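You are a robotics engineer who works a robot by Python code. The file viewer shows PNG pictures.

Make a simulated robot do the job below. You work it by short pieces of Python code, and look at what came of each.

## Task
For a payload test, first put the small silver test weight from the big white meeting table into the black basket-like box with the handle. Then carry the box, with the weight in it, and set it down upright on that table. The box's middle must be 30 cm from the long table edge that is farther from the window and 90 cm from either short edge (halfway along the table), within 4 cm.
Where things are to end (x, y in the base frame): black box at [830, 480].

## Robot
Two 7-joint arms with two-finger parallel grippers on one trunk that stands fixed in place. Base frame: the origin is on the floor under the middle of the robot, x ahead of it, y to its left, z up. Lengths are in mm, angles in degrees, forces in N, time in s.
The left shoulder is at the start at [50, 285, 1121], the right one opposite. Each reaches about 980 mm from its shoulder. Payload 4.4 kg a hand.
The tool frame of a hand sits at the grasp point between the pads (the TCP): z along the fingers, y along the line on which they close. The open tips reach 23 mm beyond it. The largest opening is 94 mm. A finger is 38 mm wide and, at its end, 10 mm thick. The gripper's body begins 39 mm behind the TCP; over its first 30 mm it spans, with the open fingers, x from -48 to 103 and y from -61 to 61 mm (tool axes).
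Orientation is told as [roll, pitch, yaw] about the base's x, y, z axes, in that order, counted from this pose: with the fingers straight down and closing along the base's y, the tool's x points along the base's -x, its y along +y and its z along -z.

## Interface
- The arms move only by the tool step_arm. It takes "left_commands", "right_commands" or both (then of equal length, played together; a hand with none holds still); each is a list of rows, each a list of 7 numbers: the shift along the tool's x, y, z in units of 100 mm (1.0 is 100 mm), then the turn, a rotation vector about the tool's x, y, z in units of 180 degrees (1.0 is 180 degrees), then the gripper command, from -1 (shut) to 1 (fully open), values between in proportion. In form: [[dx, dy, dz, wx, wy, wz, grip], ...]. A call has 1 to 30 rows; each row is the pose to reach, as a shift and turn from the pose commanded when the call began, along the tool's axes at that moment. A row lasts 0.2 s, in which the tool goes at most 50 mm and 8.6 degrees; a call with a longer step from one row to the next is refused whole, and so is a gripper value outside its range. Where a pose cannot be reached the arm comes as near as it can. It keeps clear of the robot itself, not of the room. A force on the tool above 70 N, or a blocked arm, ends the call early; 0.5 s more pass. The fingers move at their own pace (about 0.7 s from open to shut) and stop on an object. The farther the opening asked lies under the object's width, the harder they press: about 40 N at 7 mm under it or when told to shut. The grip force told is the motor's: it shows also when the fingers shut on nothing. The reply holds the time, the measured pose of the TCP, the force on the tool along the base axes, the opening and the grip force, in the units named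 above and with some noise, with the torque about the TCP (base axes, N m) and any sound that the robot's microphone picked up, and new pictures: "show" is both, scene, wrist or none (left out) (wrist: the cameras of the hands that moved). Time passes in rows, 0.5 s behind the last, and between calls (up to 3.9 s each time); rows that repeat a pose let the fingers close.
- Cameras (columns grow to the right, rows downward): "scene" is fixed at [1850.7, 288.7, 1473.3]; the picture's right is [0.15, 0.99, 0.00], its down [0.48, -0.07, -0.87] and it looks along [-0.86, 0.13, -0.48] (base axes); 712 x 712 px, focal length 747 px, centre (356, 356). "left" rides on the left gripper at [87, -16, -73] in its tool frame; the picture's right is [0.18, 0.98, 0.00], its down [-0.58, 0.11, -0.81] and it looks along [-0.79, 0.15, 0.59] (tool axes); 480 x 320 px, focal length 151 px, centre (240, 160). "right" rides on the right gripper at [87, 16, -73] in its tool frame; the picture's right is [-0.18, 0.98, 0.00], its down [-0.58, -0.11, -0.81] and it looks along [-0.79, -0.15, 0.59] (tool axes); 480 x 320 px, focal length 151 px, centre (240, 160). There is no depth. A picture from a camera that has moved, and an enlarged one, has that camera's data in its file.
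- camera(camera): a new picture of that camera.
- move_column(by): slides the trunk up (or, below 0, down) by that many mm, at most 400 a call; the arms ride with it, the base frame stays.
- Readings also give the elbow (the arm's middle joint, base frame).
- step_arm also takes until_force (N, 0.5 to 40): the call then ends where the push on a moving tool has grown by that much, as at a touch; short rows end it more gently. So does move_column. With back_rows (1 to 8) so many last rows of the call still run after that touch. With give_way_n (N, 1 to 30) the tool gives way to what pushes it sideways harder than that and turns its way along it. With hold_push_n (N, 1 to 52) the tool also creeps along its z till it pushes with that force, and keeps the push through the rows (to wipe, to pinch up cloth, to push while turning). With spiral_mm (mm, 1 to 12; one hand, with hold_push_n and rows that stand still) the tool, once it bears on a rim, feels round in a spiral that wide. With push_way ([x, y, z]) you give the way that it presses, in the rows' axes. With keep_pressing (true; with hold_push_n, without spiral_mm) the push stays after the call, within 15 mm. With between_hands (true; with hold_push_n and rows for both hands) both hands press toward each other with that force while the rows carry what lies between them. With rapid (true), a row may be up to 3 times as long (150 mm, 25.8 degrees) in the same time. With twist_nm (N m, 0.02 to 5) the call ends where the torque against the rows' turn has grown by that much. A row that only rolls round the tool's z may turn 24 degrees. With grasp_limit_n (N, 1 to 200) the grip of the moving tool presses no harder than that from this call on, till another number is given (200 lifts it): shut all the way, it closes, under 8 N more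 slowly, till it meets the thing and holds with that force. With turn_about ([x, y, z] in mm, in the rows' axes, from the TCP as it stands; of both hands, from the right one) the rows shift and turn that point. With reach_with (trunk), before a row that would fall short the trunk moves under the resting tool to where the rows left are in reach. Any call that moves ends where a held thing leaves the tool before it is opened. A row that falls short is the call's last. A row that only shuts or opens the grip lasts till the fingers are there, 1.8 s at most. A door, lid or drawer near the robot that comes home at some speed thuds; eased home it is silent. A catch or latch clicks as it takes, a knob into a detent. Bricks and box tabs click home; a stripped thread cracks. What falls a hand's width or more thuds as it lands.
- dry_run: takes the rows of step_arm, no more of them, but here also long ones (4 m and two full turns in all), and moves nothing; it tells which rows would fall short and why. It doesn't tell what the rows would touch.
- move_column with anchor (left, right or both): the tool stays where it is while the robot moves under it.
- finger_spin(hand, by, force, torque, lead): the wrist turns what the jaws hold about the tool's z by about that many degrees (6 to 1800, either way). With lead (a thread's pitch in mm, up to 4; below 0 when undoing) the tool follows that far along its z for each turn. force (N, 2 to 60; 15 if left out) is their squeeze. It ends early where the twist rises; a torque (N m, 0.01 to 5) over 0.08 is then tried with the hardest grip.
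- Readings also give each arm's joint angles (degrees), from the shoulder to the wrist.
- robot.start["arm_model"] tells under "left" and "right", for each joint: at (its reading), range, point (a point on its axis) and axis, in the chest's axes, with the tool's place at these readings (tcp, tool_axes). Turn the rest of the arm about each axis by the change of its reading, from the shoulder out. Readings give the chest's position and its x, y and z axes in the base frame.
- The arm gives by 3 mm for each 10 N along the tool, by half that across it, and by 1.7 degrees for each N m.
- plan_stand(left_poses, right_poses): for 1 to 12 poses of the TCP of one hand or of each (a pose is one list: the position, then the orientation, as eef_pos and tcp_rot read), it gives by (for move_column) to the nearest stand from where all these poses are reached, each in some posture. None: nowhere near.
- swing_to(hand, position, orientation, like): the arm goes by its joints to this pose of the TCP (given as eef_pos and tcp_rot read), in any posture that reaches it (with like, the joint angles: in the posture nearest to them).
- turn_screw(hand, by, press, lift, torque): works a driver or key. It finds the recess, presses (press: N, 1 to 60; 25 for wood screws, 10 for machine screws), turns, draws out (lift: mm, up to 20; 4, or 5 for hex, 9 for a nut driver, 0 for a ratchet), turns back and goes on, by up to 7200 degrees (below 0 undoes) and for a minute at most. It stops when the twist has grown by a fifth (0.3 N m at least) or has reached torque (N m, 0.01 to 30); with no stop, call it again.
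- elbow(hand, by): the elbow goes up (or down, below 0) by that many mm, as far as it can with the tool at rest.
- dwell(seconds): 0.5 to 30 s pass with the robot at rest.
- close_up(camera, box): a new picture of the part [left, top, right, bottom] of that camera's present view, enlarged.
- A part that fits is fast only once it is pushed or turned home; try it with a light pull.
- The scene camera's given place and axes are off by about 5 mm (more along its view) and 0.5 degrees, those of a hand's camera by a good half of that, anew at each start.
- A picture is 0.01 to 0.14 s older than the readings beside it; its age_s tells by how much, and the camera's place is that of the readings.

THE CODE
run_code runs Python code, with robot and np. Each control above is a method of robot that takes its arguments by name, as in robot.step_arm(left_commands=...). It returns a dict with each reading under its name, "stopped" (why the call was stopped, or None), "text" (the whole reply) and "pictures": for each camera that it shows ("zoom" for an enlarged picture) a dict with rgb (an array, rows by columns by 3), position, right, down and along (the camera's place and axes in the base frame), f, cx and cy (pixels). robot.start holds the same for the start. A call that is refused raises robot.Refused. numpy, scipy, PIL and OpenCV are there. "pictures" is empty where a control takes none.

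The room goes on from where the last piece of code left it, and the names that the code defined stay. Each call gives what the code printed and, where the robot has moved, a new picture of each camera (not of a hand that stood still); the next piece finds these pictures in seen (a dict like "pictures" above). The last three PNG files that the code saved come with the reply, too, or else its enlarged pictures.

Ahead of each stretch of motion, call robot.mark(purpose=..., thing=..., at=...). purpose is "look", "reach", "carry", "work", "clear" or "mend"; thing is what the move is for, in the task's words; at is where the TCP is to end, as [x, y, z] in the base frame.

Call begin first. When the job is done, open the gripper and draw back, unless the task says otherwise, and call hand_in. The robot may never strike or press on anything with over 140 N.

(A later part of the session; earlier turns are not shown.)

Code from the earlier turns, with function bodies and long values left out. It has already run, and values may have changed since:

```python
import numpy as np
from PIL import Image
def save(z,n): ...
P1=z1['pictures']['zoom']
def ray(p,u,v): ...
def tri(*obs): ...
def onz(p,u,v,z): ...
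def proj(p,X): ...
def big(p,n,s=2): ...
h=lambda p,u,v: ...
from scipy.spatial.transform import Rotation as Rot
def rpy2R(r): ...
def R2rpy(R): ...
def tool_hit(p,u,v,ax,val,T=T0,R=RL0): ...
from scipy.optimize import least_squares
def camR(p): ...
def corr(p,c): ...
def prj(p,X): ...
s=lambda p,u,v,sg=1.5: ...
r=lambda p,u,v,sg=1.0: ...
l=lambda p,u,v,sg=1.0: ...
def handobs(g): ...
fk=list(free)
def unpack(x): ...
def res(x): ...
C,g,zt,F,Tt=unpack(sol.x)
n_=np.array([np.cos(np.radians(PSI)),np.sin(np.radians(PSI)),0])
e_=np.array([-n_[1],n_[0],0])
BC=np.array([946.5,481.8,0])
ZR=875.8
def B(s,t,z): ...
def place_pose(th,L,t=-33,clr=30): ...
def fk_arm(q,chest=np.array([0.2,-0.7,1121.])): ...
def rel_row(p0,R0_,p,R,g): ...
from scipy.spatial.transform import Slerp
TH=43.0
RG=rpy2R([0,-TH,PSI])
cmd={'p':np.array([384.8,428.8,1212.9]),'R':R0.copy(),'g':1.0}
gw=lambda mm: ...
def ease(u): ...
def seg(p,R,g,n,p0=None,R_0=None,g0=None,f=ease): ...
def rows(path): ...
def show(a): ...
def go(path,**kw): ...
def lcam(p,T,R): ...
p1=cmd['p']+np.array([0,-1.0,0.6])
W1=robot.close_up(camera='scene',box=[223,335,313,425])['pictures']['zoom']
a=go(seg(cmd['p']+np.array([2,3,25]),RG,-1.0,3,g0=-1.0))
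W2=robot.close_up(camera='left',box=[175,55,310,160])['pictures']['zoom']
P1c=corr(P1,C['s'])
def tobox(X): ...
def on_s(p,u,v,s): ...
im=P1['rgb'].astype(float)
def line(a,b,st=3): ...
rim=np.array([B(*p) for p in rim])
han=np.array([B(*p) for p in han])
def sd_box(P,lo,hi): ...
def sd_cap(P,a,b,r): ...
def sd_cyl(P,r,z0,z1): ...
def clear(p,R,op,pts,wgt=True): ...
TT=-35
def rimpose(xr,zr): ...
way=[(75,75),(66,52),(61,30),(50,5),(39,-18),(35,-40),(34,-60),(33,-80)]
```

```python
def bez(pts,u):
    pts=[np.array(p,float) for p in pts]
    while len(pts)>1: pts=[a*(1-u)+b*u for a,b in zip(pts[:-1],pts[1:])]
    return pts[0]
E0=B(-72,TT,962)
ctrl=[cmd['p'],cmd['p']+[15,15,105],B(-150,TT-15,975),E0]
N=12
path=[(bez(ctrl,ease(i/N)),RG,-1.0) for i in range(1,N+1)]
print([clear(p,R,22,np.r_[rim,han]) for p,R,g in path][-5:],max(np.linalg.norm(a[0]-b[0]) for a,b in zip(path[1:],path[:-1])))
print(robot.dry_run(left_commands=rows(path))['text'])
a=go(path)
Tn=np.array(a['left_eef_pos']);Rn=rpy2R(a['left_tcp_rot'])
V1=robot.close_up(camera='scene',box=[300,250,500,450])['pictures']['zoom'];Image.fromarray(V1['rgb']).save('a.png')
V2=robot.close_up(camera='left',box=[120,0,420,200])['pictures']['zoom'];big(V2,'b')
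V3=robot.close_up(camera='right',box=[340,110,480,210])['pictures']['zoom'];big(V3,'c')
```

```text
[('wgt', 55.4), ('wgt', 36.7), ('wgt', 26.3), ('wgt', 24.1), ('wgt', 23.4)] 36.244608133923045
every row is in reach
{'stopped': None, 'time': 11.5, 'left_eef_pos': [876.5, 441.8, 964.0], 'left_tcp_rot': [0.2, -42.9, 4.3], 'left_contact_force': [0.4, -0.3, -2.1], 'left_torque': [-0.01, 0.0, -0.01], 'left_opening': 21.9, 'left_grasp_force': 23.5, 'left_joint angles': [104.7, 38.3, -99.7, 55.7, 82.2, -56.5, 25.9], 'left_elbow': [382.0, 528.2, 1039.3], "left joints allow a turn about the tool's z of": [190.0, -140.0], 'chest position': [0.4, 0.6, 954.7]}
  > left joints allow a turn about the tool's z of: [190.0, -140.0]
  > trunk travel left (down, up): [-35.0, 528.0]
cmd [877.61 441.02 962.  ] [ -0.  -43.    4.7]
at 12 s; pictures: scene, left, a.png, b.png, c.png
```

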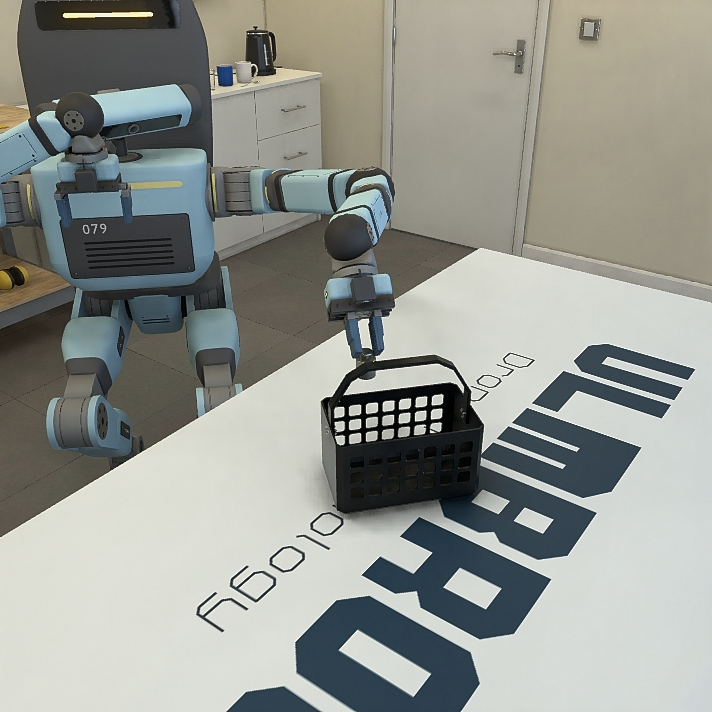

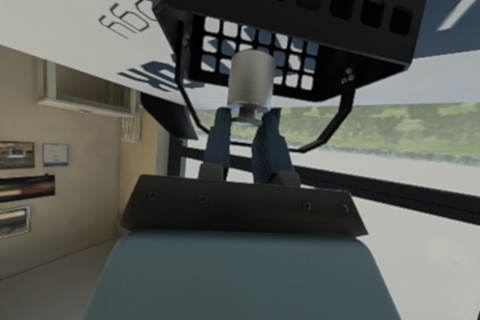

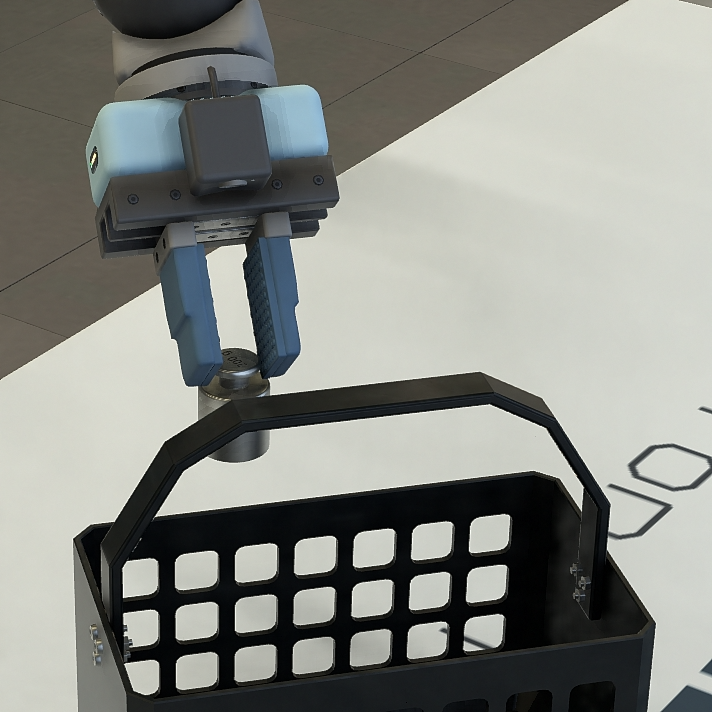

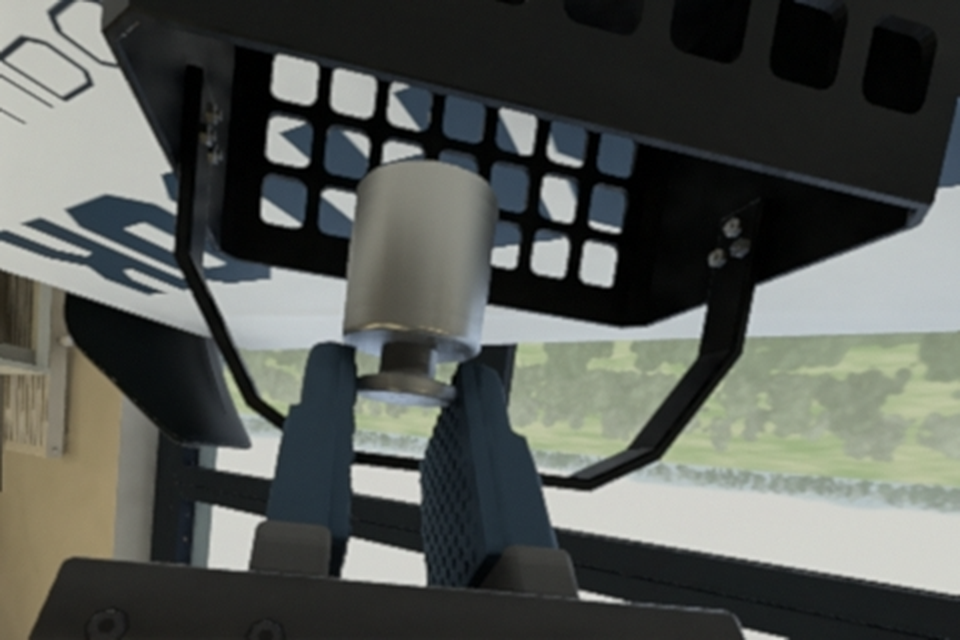

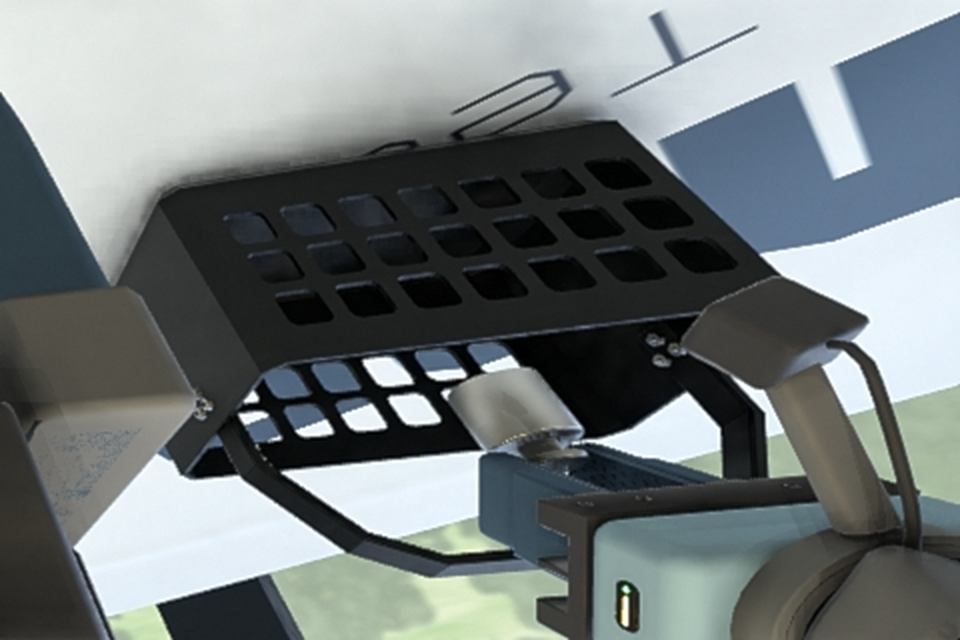

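```python
V1c=corr(V1,C['s']);Fd=dict(zip(fk,F))
def fit_hand(Vs,scr,Vl,bx,Tn,Rn):
    def rs(x):
        T=Tn+x[:3];R=Rot.from_rotvec(np.radians(x[3:])).as_matrix()@Rn;o=[]
        for X,uv in scr: o.extend((prj(Vs,T+R@np.array(X))-uv)/1.5)
        c=lcam(Vl,T,R)
        for X,uv in bx: o.extend((prj(c,X)*2-uv)/3)
        o.extend(x[3:]/0.4);return np.array(o)
    so=least_squares(rs,np.zeros(6));return so
SC=[[-25.63,y,-48.04] for y in (-39.23,-21.5,21.5,39.23)]
so=fit_hand(V1c,list(zip(SC,[(133,199),(175,194),(277,185),(319,180)])),V2,[(Fd['A1'],(105,30)),(Fd['B1'],(933,201)),(Fd['B2'],(921,223)),(Fd['C1'],(645,325)),(Fd['C2'],(622,325)),(Fd['H2f'],(590,489))],Tn,Rn)
print(so.x,so.fun);Ttrue=Tn+so.x[:3];print('true TCP',Ttrue,tobox(Ttrue),'cmd',cmd['p'],'true-cmd',Ttrue-cmd['p'])
V3c=corr(V3,C['r'])
for k in ('A1','A2','H1n','H1f'): print(k,prj(V3c,Fd[k])*2)
print('knob',prj(V3c,Ttrue+Rn@[18.1,0,22.5]+[0,0,-1.8])*2,'rail',prj(V3c,Ttrue+Rn@[25.6,-47.5,-39])*2,prj(V3c,Ttrue+Rn@[-25.6,-47.5,-39])*2)
```

```text
[ 0.89 -0.42  0.89  0.02  0.19  0.14] [-0.05 -0.12  0.16  0.31 -0.15 -0.66 -0.54 -0.17 -0.64  0.04  0.4   0.16 -0.17 -0.09  0.66  0.54  0.89  0.08 -1.31  0.38  0.05  0.47  0.36]
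true TCP [877.39 441.38 964.89] [-72.19 -34.63 964.89] cmd [877.61 441.02 962.  ] true-cmd [-0.22  0.36  2.89]
A1 [263.94 372.81]
A2 [287.26 362.73]
H1n [434.67 576.39]
H1f [453.04 562.42]
knob [536.98 445.35] rail [538.83 498.48] [538.34 620.86]
at 12 s; pictures: none, as the robot has not moved
```

```python
from scipy.interpolate import CubicSpline,PchipInterpolator
cmd['p']=Ttrue.copy()
def spline(pts,N,f=ease):
    pts=np.array(pts);d=np.r_[0,np.cumsum(np.linalg.norm(np.diff(pts,axis=0),axis=1))];cs=CubicSpline(d/d[-1],pts,bc_type='natural')
    return [cs(f(i/N)) for i in range(1,N+1)]
wp=[cmd['p']]+[rimpose(*w) for w in [(64,52),(61,32),(48,8),(37,-14),(34.5,-40)]]
dense=spline(wp,30,lambda u:u)
print([(clear(p,RG,22,rim)[1],clear(p,RG,22,han)[1]) for p in dense])
path=[(p,RG,-1.0) for p in spline(wp,12)]
mn=min(min(clear(p,RG,22,rim)[1],clear(p,RG,22,han)[1]) for p in dense)
dr=robot.dry_run(left_commands=rows(path))['text'];print(mn,dr)
if mn>7.5 and dr.startswith('every'):
    a=go(path)
    Tn=np.array(a['left_eef_pos']);Rn=rpy2R(a['left_tcp_rot'])
    V1=robot.close_up(camera='scene',box=[300,310,500,510])['pictures']['zoom'];Image.fromarray(V1['rgb']).save('a.png')
    V3=robot.close_up(camera='right',box=[340,110,480,210])['pictures']['zoom'];big(V3,'c')
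```

```text
[(25.5, 30.0), (24.6, 25.9), (23.5, 21.9), (22.1, 18.2), (20.3, 14.7), (18.0, 11.5), (15.3, 8.8), (12.7, 7.5), (10.5, 8.1), (9.4, 9.2), (9.8, 10.6), (11.1, 12.1), (12.2, 13.7), (13.2, 15.5), (14.1, 17.4), (14.9, 19.4), (15.7, 21.3), (16.5, 22.7), (17.3, 19.7), (18.3, 17.1), (19.4, 15.0), (20.1, 13.6), (18.6, 12.0), (17.5, 10.6), (16.7, 10.1), (16.1, 10.3), (14.3, 10.6), (11.2, 10.8), (9.1, 10.9), (8.5, 10.9)]
7.5 every row is in reach
at 12 s; pictures: scene
```

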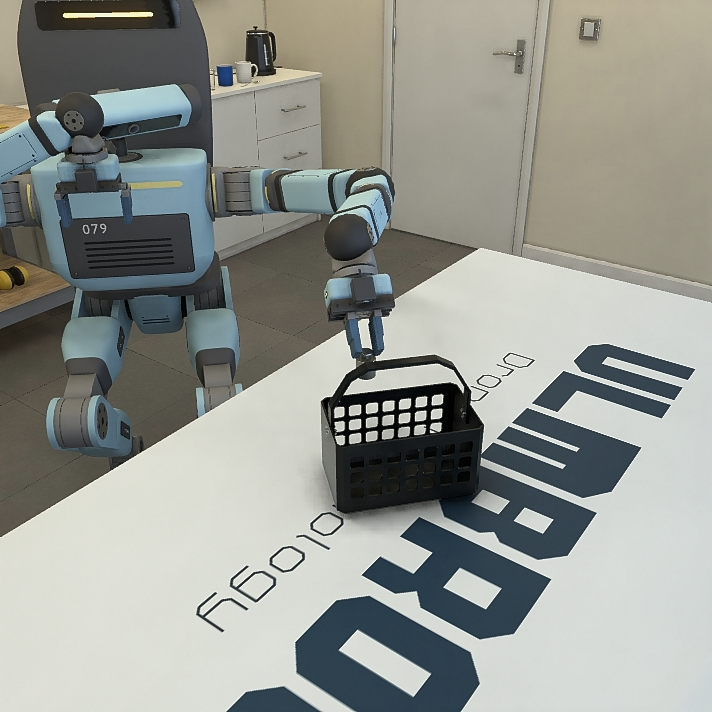

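```python
wp=[cmd['p']]+[rimpose(*w) for w in [(61.5,52),(60.8,33),(48,8),(37,-14),(34.5,-40)]]
dense=spline(wp,40,lambda u:u)
path=[(p,RG,-1.0) for p in spline(wp,14)]
m1=min(clear(p,RG,22,rim)[1] for p in dense);m2=min(clear(p,RG,22,han)[1] for p in dense)
dr=robot.dry_run(left_commands=rows(path))['text'];print(m1,m2,dr)
if min(m1,m2)>7.5 and dr.startswith('every'):
    a=go(path)
    Tn=np.array(a['left_eef_pos']);Rn=rpy2R(a['left_tcp_rot'])
    V1=robot.close_up(camera='scene',box=[300,310,500,510])['pictures']['zoom'];Image.fromarray(V1['rgb']).save('a.png')
    V3=robot.close_up(camera='right',box=[340,110,480,210])['pictures']['zoom'];big(V3,'c')
```

```text
8.5 9.0 every row is in reach
{'stopped': None, 'time': 14.8, 'left_eef_pos': [940.8, 446.5, 868.4], 'left_tcp_rot': [0.3, -42.9, 4.3], 'left_contact_force': [-0.1, 0.5, -1.9], 'left_torque': [0.0, -0.04, 0.0], 'left_opening': 21.9, 'left_grasp_force': 23.3, 'left_joint angles': [94.1, 27.8, -96.3, 34.6, 85.3, -48.6, 15.0], 'left_elbow': [430.1, 463.1, 980.8], "left joints allow a turn about the tool's z of": [180.0, -150.0], 'chest position': [0.9, 1.0, 956.7]}
  > left joints allow a turn about the tool's z of: [180.0, -150.0]
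  > trunk travel left (down, up): [-35.0, 528.0]
cmd [939.91 446.14 870.07] [ -0.  -43.    4.7]
at 15 s; pictures: scene, left, a.png, c.png
```

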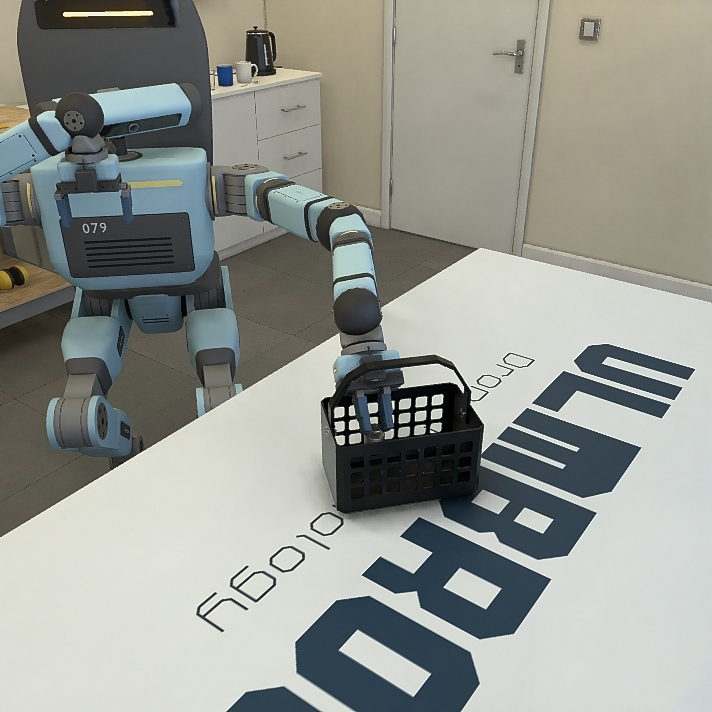

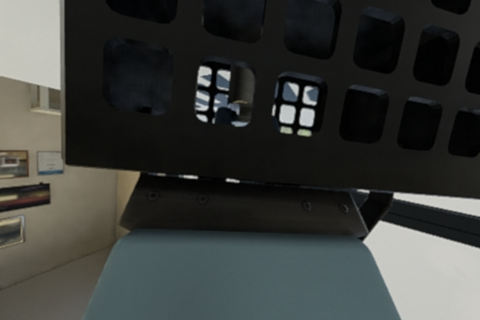

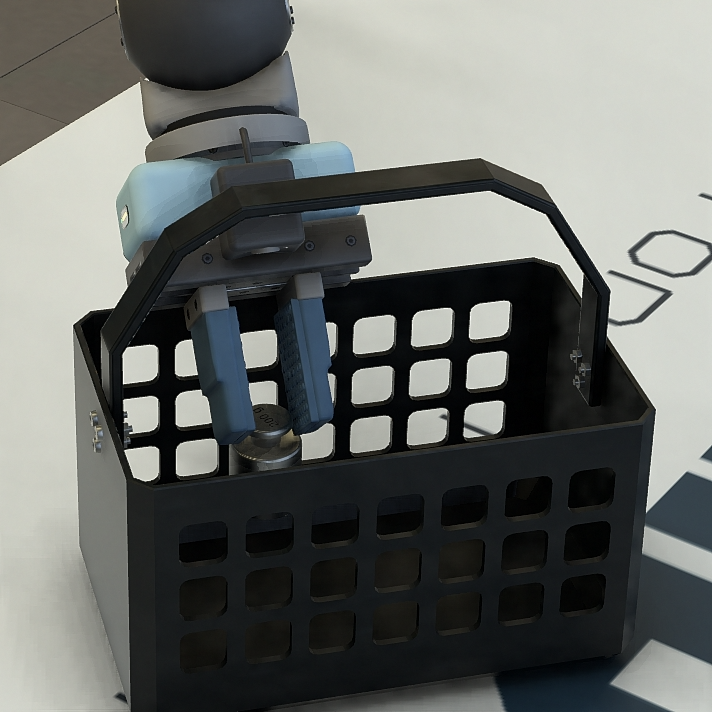

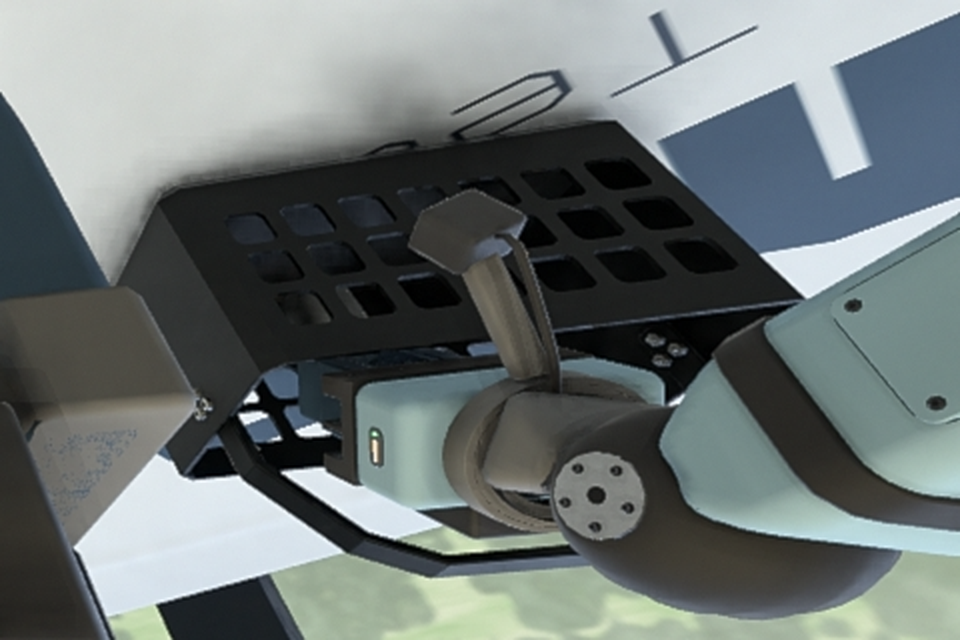

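```python
V1c=corr(V1,C['s']);V3c=corr(V3,C['r'])
def rs(x):
    T=cmd['p']+x;o=[]
    for X,uv in zip(SC[1:],[(207,259),(310,246),(351,241)]): o.extend(prj(V1c,T+Rn@np.array(X))-uv)
    for X,uv in (([25.6,-47.5,-39],(322,377)),([-25.6,-47.5,-39],(326,470))): o.extend((prj(V3c,T+Rn@np.array(X))*2-uv)/2)
    return np.array(o)
so=least_squares(rs,np.zeros(3));print(so.x,so.fun,RG.T@so.x)
for xr,zr in [(32,-76),(32,-80),(32,-82),(32,-84),(32,-88),(31,-84)]:
    p=rimpose(xr,zr);print(xr,zr,tobox(p),clear(p,RG,22,rim),clear(p,RG,22,han),robot.dry_run(left_commands=rows(seg(p,RG,-1,4,g0=-1)))['text'])
```

```text
[ 0.17 -0.91 -1.33] [ 0.46 -0.18 -0.54  0.2   0.07  0.04  0.13 -1.13 -0.15  1.25] [ 0.83 -0.92  1.04]
32 -76 [ 13.24 -35.   842.04] ('body', 4.0) ('body', 10.5) every row is in reach
32 -80 [ 15.96 -35.   839.12] ('body', 4.0) ('body', 10.5) every row is in reach
32 -82 [ 17.33 -35.   837.65] ('body', 4.0) ('body', 10.5) every row is in reach
32 -84 [ 18.69 -35.   836.19] ('body', 4.0) ('body', 10.5) every row is in reach
32 -88 [ 21.42 -35.   833.26] ('body', 4.0) ('body', 10.5) left hand would fall short: row 4 (row 4: joint 4 at its end (1 is at the shoulder); short by 6.0 mm and 0.0 degrees; no clear posture reaches the last pose from here; with reach_with the robot looks for a place from which the rows are in reach)
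31 -84 [ 17.96 -35.   835.51] ('body', 3.0) ('rail', 11.0) every row is in reach
at 15 s; pictures: scene
```

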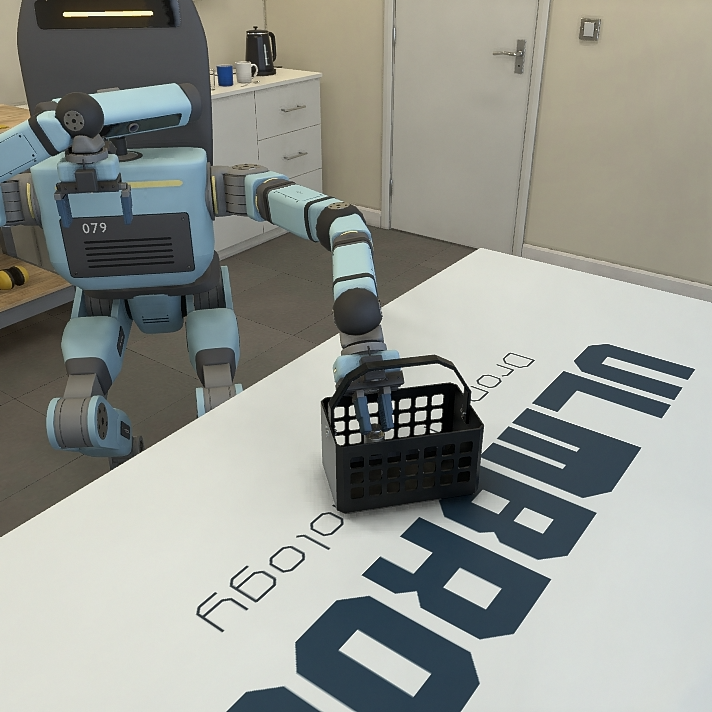

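```python
PF=rimpose(32.5,-80)
a=go(seg(PF,RG,-1.0,6,g0=-1.0),until_force=3)
Tn=np.array(a['left_eef_pos']);Rn=rpy2R(a['left_tcp_rot'])
V1=robot.close_up(camera='scene',box=[300,335,500,535])['pictures']['zoom']
def bright(p,n,s=1,gm=0.5,k=1.2):
    im=Image.fromarray(np.clip(255*(p['rgb']/255.)**gm*k,0,255).astype(np.uint8));im.resize((im.width*s,im.height*s),Image.LANCZOS).save(n+'.png')
bright(V1,'a')
V3=robot.close_up(camera='right',box=[340,110,480,210])['pictures']['zoom'];bright(V3,'c',2)
bright(robot.camera(camera='left')['pictures']['left'],'b',2)
```

```text
{'stopped': None, 'time': 17.1, 'left_eef_pos': [966.8, 448.4, 838.1], 'left_tcp_rot': [0.4, -42.9, 4.4], 'left_contact_force': [0.0, -0.5, -1.5], 'left_torque': [-0.04, 0.02, 0.01], 'left_opening': 21.9, 'left_grasp_force': 23.6, 'left_joint angles': [89.9, 15.3, -89.8, 9.1, 91.2, -47.0, -2.3], 'left_elbow': [458.8, 373.0, 955.3], "left joints allow a turn about the tool's z of": [170.0, -170.0], 'chest position': [0.9, 0.9, 956.7]}
  > left joints allow a turn about the tool's z of: [170.0, -170.0]
  > trunk travel left (down, up): [-35.0, 528.0]
cmd [965.64 448.26 839.46] [ -0.  -43.    4.7]
at 17 s; pictures: scene, left, a.png, c.png, b.png
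```

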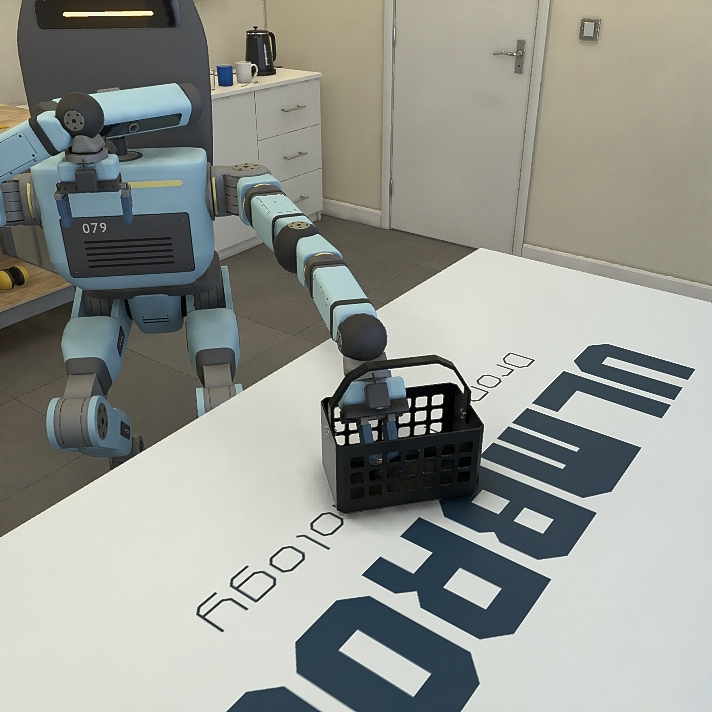

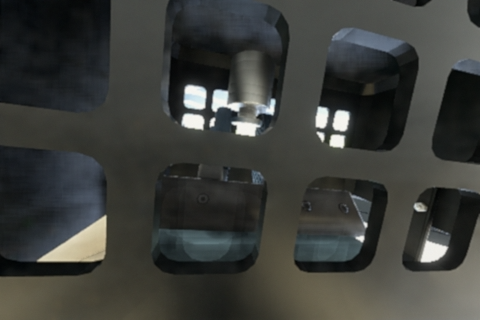

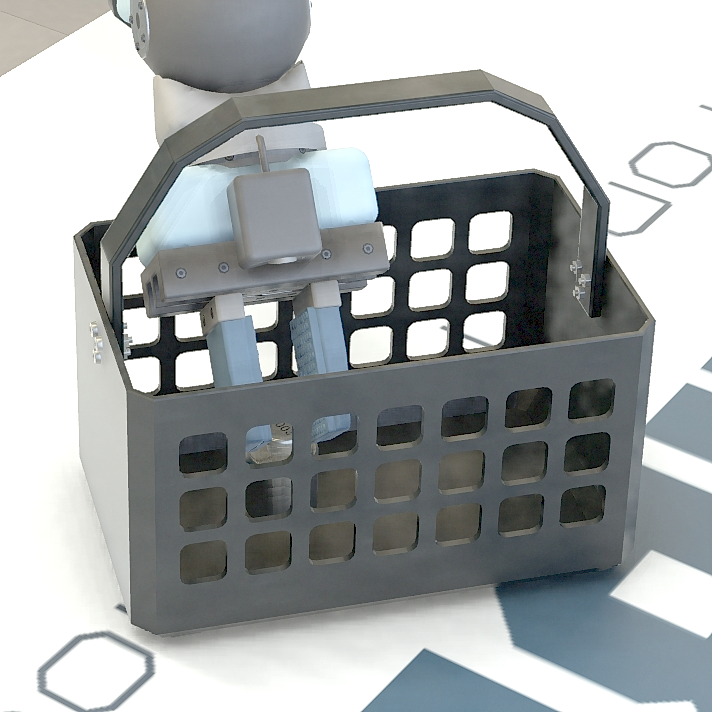

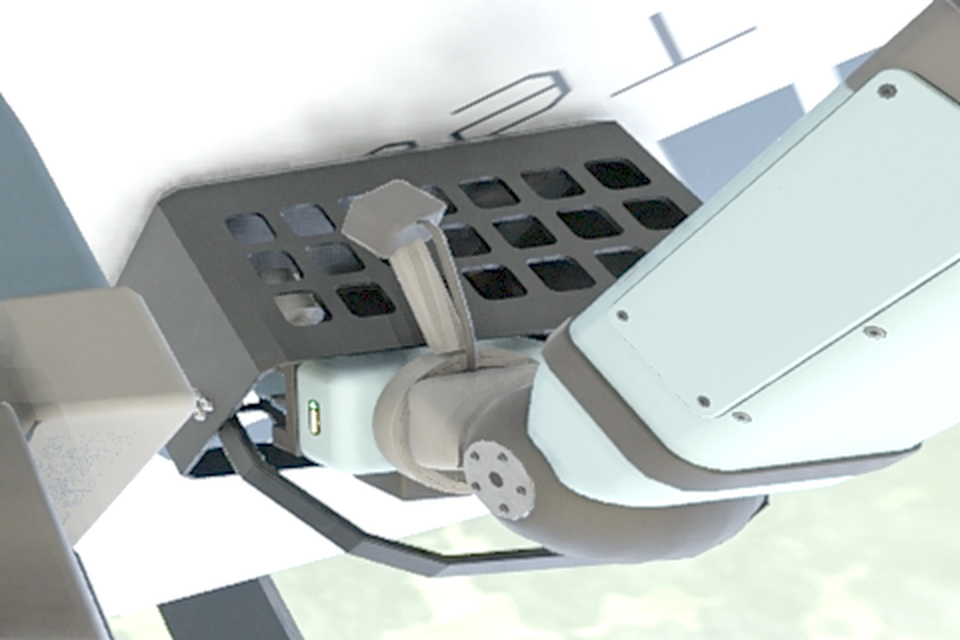

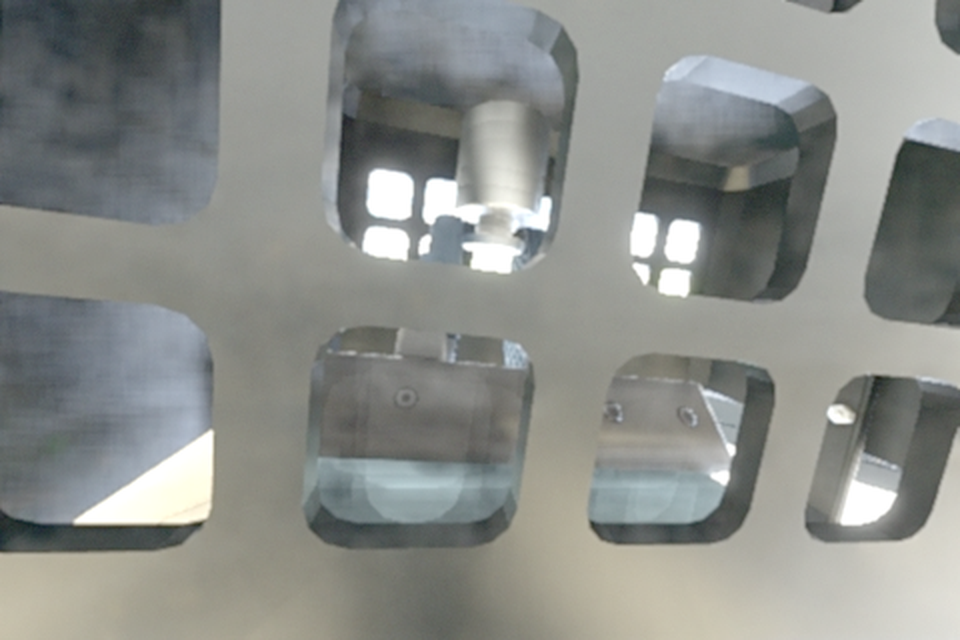

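```python
robot.mark(purpose='clear',thing='small silver test weight',at=[float(v) for v in PF])
a=go([(PF,RG,gw(36))])
V1=robot.close_up(camera='scene',box=[300,335,500,535])['pictures']['zoom'];bright(V1,'a')
V2=robot.close_up(camera='left',box=[150,0,350,140])['pictures']['zoom'];bright(V2,'b',2)
```

```text
{'stopped': None, 'time': 17.9, 'left_eef_pos': [966.8, 448.8, 838.6], 'left_tcp_rot': [0.4, -42.9, 4.4], 'left_contact_force': [-0.1, 0.2, -0.2], 'left_mean force': [-0.09, 0.24, -0.73], 'left_torque': [0.0, 0.01, 0.0], 'left_opening': 35.9, 'left_grasp_force': 0.1, 'left_joint angles': [89.9, 14.7, -89.5, 8.0, 91.4, -47.1, -3.1], 'left_elbow': [460.9, 375.2, 955.6], "left joints allow a turn about the tool's z of": [170.0, -170.0], 'chest position': [0.7, 0.9, 956.8]}
  > left joints allow a turn about the tool's z of: [170.0, -170.0]
  > trunk travel left (down, up): [-35.0, 528.0]
cmd [965.64 448.26 839.46] [ -0.  -43.    4.7]
at 18 s; pictures: scene, left, a.png, b.png
```

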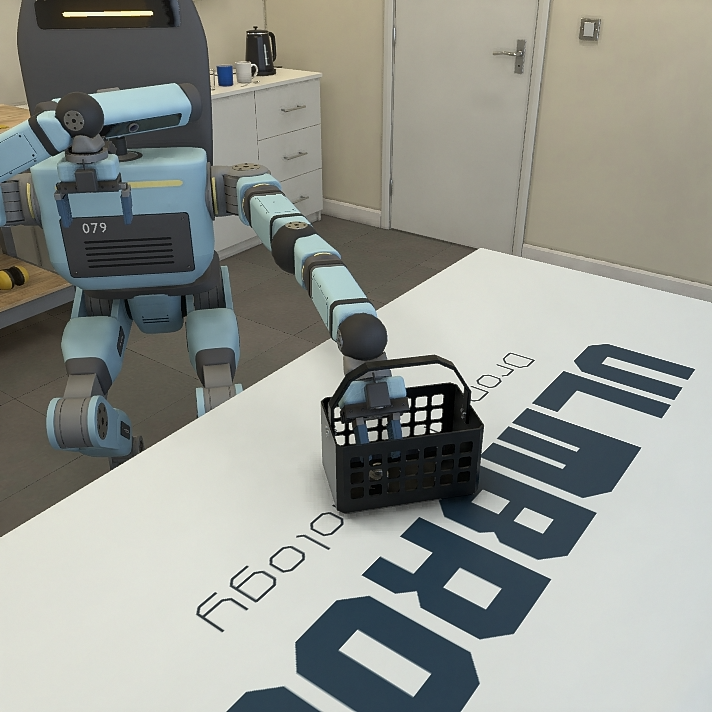

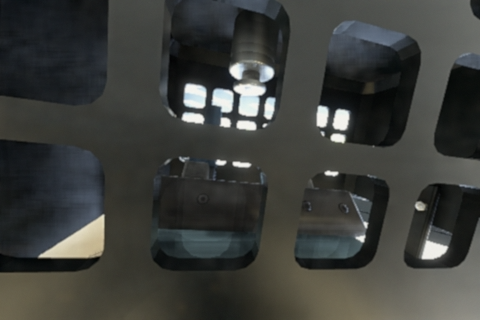

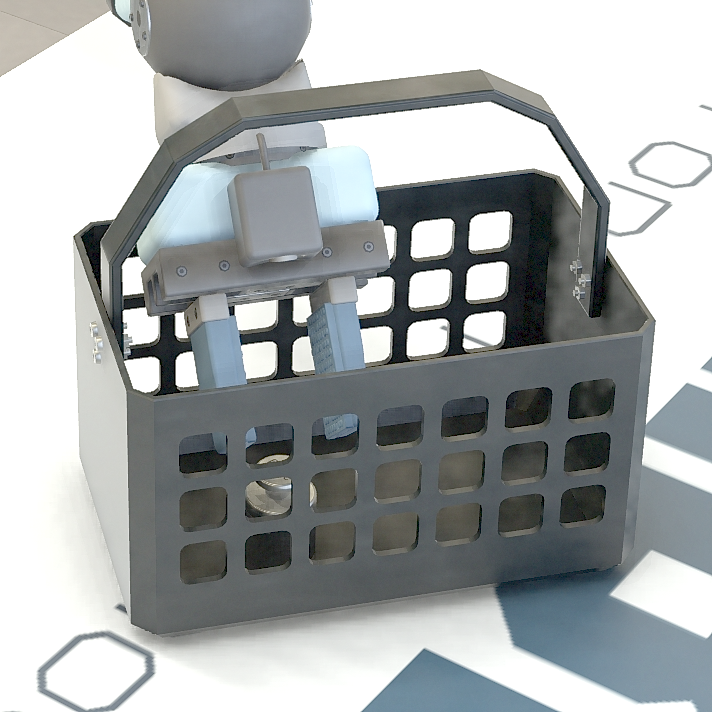

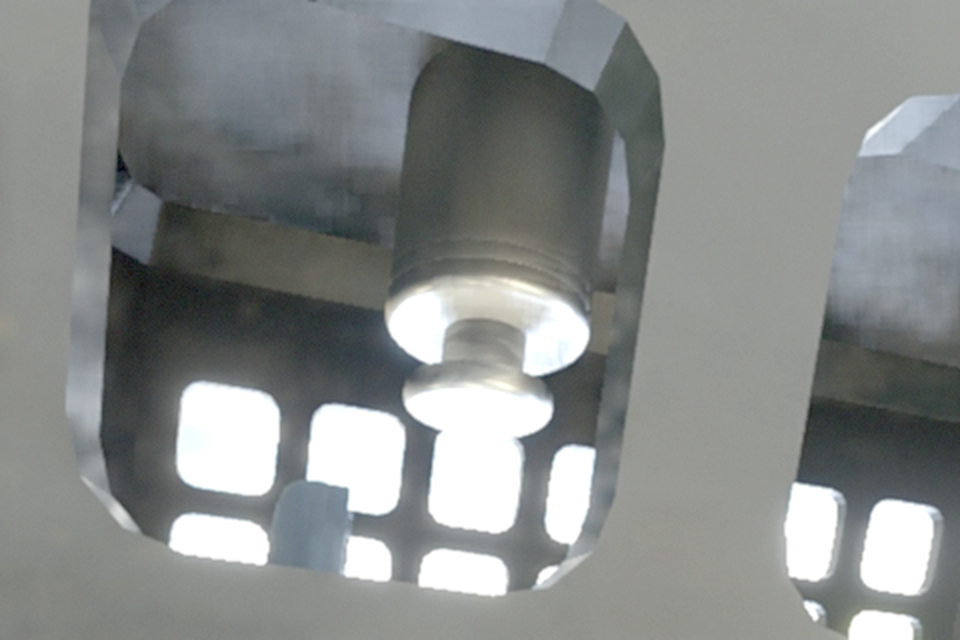

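```python
Zv=np.array([0,0,1.])
RHa=np.array([e_,Zv,n_]).T;RHb=np.array([-e_,-Zv,n_]).T
def trap(u,r=0.25):
    u=min(max(u,0),1);v=1/(1-r)
    return v*u*u/(2*r) if u<r else (1-v*(1-u)**2/(2*r) if u>1-r else v*(u-r/2))
TG=-10;PH=B(0,TG,961)
def mkpath(RH,sub=1):
    keys=[(0,cmd['p']),(2,rimpose(34,-64)),(4,rimpose(35.5,-33)),(6,rimpose(38,-2)),(9,B(-55,-33,928)),(13,B(-66,-26,951)),(18,B(-60,-15,960.5)),(22,B(-40,TG,961)),(25,B(-13,TG,961)),(27,PH)]
    cs=CubicSpline([k for k,_ in keys],np.array([p for _,p in keys]),bc_type='clamped')
    sl=Slerp([0,1],Rot.from_matrix([RG,RH]))
    return [(cs(i),sl(trap((i-6)/16)).as_matrix(),gw(36+8*min(max((i-6)/8,0),1))) for i in np.arange(1,27*sub+1)/sub]
for RH in (RHa,RHb):
    d=mkpath(RH,2)
    print([(clear(p,R,47*(g+1),rim,False)[1],clear(p,R,47*(g+1),han,False)[1]) for p,R,g in d])
    print(robot.dry_run(left_commands=rows(mkpath(RH)))['text'])
    pth=mkpath(RH)[::3]+[(B(0,TG,1000),RH,0),(np.array([830,470,1000.]),RH,0),(np.array([830,470,961.]),RH,0),(np.array([750,463,965.]),RH,0)]
    print(robot.dry_run(left_commands=rows(pth))['text'])
```

```text
[(4.7, 10.1), (5.0, 9.9), (5.5, 9.6), (6.0, 9.3), (6.7, 10.9), (8.7, 10.7), (9.1, 10.4), (11.2, 10.0), (17.1, 9.4), (17.7, 9.9), (18.4, 14.1), (19.0, 18.7), (19.4, 24.3), (19.5, 24.5), (19.4, 24.4), (19.3, 24.5), (19.4, 25.2), (20.1, 26.5), (21.3, 26.3), (22.6, 23.1), (23.9, 21.0), (25.4, 20.5), (26.7, 21.2), (28.0, 22.0), (29.2, 23.6), (30.4, 25.2), (31.4, 26.5), (32.5, 27.7), (33.7, 28.9), (35.0, 30.0), (36.3, 30.9), (37.9, 31.6), (39.5, 32.0), (41.0, 32.1), (42.4, 31.9), (43.8, 31.5), (45.0, 30.9), (46.0, 30.1), (46.8, 28.8), (46.4, 27.1), (44.5, 25.3), (42.8, 23.5), (41.2, 21.6), (39.7, 19.9), (38.5, 18.6), (37.6, 18.0), (37.2, 18.0), (37.2, 18.0), (37.2, 18.0), (36.9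, 18.0), (36.3, 18.0), (36.2, 18.0), (36.2, 18.0), (36.2, 18.0)]
every row is in reach
every row is in reach
[(4.7, 10.1), (5.0, 9.9), (5.5, 9.6), (6.0, 9.3), (6.7, 10.9), (8.7, 10.7), (9.1, 10.4), (11.2, 10.0), (17.1, 9.4), (17.7, 9.9), (18.4, 14.1), (19.0, 18.7), (19.4, 24.3), (19.5, 24.2), (19.5, 23.6), (19.4, 22.9), (19.4, 22.5), (20.1, 21.8), (21.2, 20.2), (22.6, 19.4), (24.0, 19.5), (25.3, 20.4), (26.7, 21.1), (28.1, 22.1), (29.2, 23.6), (30.4, 25.2), (31.5, 26.5), (32.5, 27.7), (33.7, 28.9), (35.0, 30.0), (36.3, 30.9), (37.9, 31.6), (39.5, 32.0), (41.0, 32.1), (42.4, 31.9), (43.8, 31.5), (45.0, 30.9), (46.0, 30.1), (46.8, 28.8), (46.4, 27.1), (44.5, 25.3), (42.8, 23.5), (41.2, 21.6), (39.7, 19.9), (38.5, 18.6), (37.6, 18.0), (37.2, 18.0), (37.2, 18.0), (37.2, 18.0), (36.9, 18.0), (36.3, 18.0), (36.2, 18.0), (36.2, 18.0), (36.2, 18.0)]
every row is in reach
every row is in reach
at 18 s; pictures: scene
```

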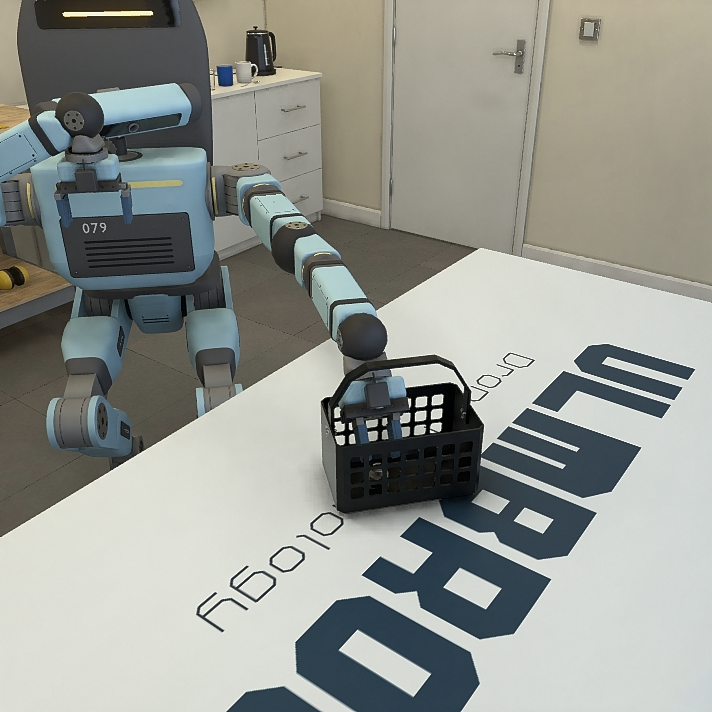

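```python
RH=RHa
robot.mark(purpose='reach',thing='handle of the black box',at=[float(v) for v in PH])
a=go(mkpath(RH))
Tn=np.array(a['left_eef_pos']);Rn=rpy2R(a['left_tcp_rot']);print('rot err',np.degrees(Rot.from_matrix(Rn@RH.T).as_rotvec()))
V1=robot.close_up(camera='scene',box=[300,300,500,500])['pictures']['zoom'];bright(V1,'a',1,0.75,1.05)
V2=robot.close_up(camera='left',box=[120,40,390,220])['pictures']['zoom'];bright(V2,'b',2,0.75,1.05)
V3=robot.close_up(camera='right',box=[340,130,480,230])['pictures']['zoom'];bright(V3,'c',2,0.75,1.05)
```

```text
{'stopped': None, 'time': 23.6, 'left_eef_pos': [949.6, 471.1, 959.5], 'left_tcp_rot': [90.0, 0.1, -85.2], 'left_contact_force': [-0.1, 0.3, -0.5], 'left_torque': [0.0, 0.0, -0.02], 'left_opening': 43.9, 'left_grasp_force': 0.1, 'left_joint angles': [99.4, 36.8, -110.9, 51.1, -5.9, -18.0, 22.3], 'left_elbow': [395.2, 520.1, 1003.0], "left joints allow a turn about the tool's z of": [230.0, -360.0], 'chest position': [0.3, 0.9, 953.2]}
  > left joints allow a turn about the tool's z of: [230.0, -360.0]
  > trunk travel left (down, up): [-35.0, 528.0]
cmd [947.32 471.83 961.  ] [ 90.    0.  -85.3]
rot err [0.1  0.01 0.1 ]
at 24 s; pictures: scene, left, a.png, b.png, c.png
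```

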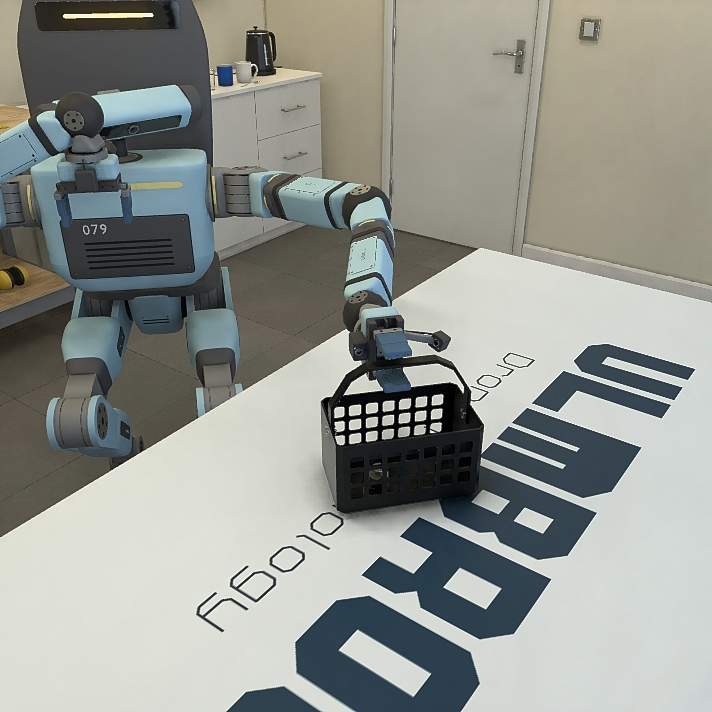

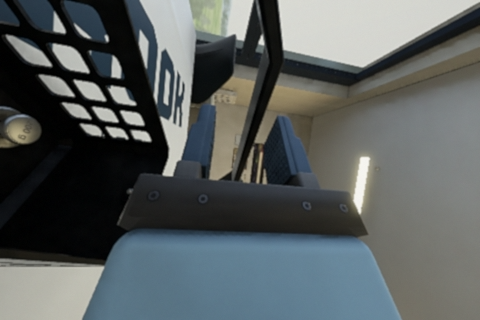

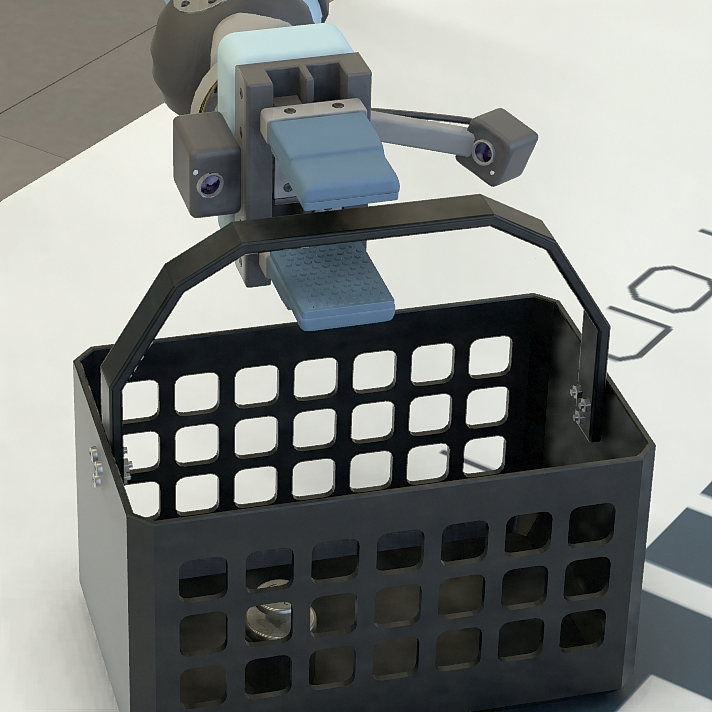

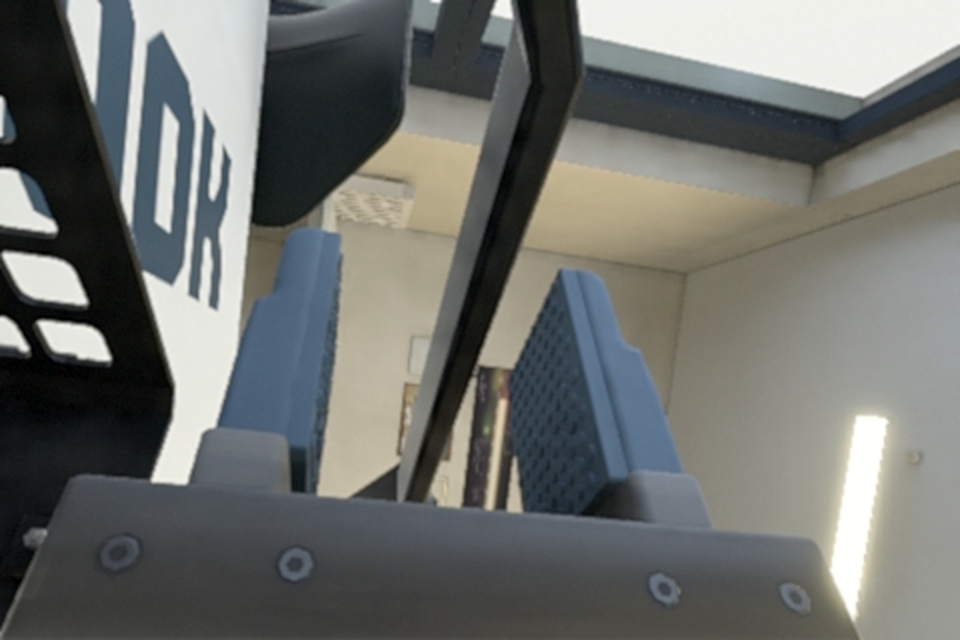

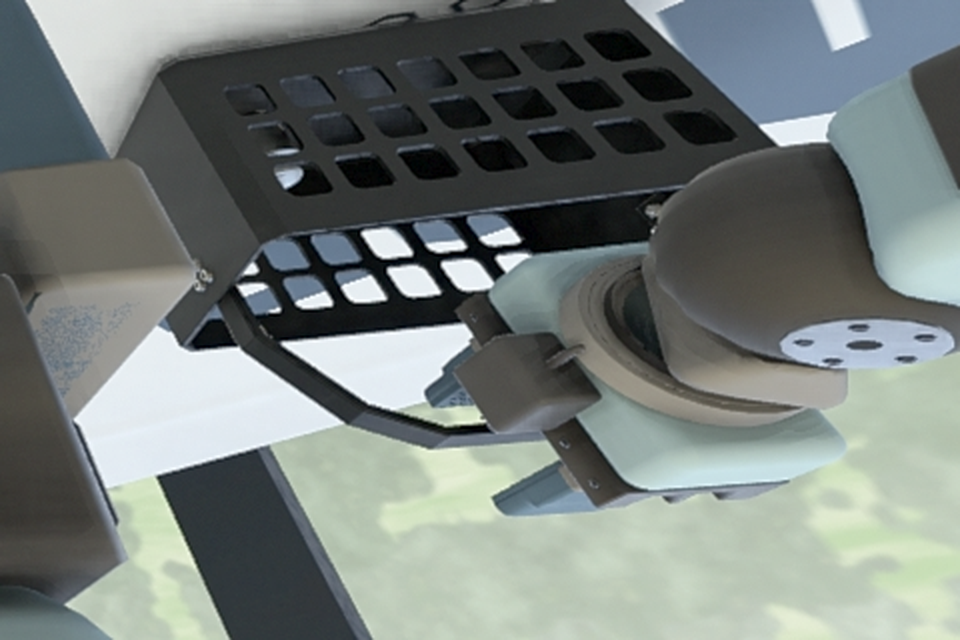

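```python
V2c=lcam(V2,Tn,Rn);V1c=corr(V1,C['s'])
for uv in [(530,85),(578,85),(467,300),(498,300),(407,497),(422,497)]: print(uv,tool_hit(V2c,*uv,2,-9,Tn,Rn))
for uv in [(497,90),(440,300)]: print(uv,tool_hit(V2c,*uv,2,7,Tn,Rn))
def rs(x):
    T=cmd['p']+x;o=[]
    for X,uv in (([-18.1,-22,22.5],(305,313)),([18.1,-22,22.5],(394,301)),([-18.1,22,22.5],(307,209)),([18.1,22,22.5],(399,199))): o.extend(prj(V1c,T+Rn@np.array(X))-uv)
    V3c=corr(V3,C['r'])
    o.extend((prj(V3c,T+Rn@np.array([-25.6,39.2,-48]))*2-(593,484))/2);o.extend((prj(V3c,T+Rn@np.array([-25.6,21.5,-48]))*2-(565,444))/2)
    return np.array(o)
so=least_squares(rs,np.zeros(3));print(so.x,so.fun,tobox(cmd['p']+so.x))
```

```text
(530, 85) [61.  -2.8 -9. ]
(578, 85) [61.9  2.1 -9. ]
(467, 300) [32.2 -2.3 -9. ]
(498, 300) [33.1  2.1 -9. ]
(407, 497) [-28.1  -1.8  -9. ]
(422, 497) [-27.4   1.7  -9. ]
(497, 90) [54.  -2.9  7. ]
(440, 300) [18.2 -3.2  7. ]
[ 3.85 -1.64  0.04] [ 0.27 -2.39  0.19 -1.68 -0.09  3.2  -1.34  2.37  1.41  1.11  0.66  0.74] [  3.7  -11.95 961.04]
at 24 s; pictures: none, as the robot has not moved
```

```python
a=go([(cmd['p'],RH,-1.0)],grasp_limit_n=40)
ok=2<a['left_opening']<9 and a['stopped'] is None
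if ok:
    PT=cmd['p']+np.array([830-946.5,480-481.8,0])
    robot.mark(purpose='carry',thing='black box with the weight in it',at=[float(v) for v in PT])
    PH0=cmd['p'].copy()
    a=go(seg(PH0+[0,0,38],RH,-1.0,6,g0=-1.0))
    Tn=np.array(a['left_eef_pos']);Rn=rpy2R(a['left_tcp_rot']);print('rot err',np.degrees(Rot.from_matrix(Rn@RH.T).as_rotvec()))
    V1=robot.close_up(camera='scene',box=[295,310,515,530])['pictures']['zoom'];bright(V1,'a',1,0.75,1.05)
```

```text
{'stopped': None, 'time': 24.3, 'left_eef_pos': [949.4, 470.9, 959.8], 'left_tcp_rot': [90.0, 0.1, -85.2], 'left_contact_force': [-0.4, -0.8, -0.3], 'left_mean force': [-0.2, -0.09, 0.0], 'left_torque': [-0.03, -0.01, -0.01], 'left_opening': 5.2, 'left_grasp_force': 40.0, 'left_joint angles': [99.4, 36.8, -110.8, 51.1, -6.0, -18.1, 22.4], 'left_elbow': [391.7, 520.4, 1003.0], "left joints allow a turn about the tool's z of": [230.0, -360.0], 'chest position': [0.2, 0.8, 953.2]}
  > left joints allow a turn about the tool's z of: [230.0, -360.0]
  > trunk travel left (down, up): [-35.0, 528.0]
cmd [947.32 471.83 961.  ] [ 90.    0.  -85.3]
{'stopped': None, 'time': 26.6, 'left_eef_pos': [946.2, 471.4, 998.2], 'left_tcp_rot': [89.9, 0.2, -85.2], 'left_contact_force': [0.3, -0.2, -5.1], 'left_torque': [0.01, 0.07, 0.01], 'left_opening': 5.2, 'left_grasp_force': 40.0, 'left_joint angles': [104.3, 36.1, -115.9, 51.0, 1.1, -16.9, 19.5], 'left_elbow': [390.7, 519.4, 1030.4], "left joints allow a turn about the tool's z of": [230.0, -360.0], 'chest position': [0.5, 0.3, 954.5]}
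  > left joints allow a turn about the tool's z of: [230.0, -360.0]
  > trunk travel left (down, up): [-35.0, 528.0]
cmd [947.32 471.83 999.  ] [ 90.    0.  -85.3]
rot err [0.19 0.12 0.1 ]
at 27 s; pictures: scene, left, a.png
```

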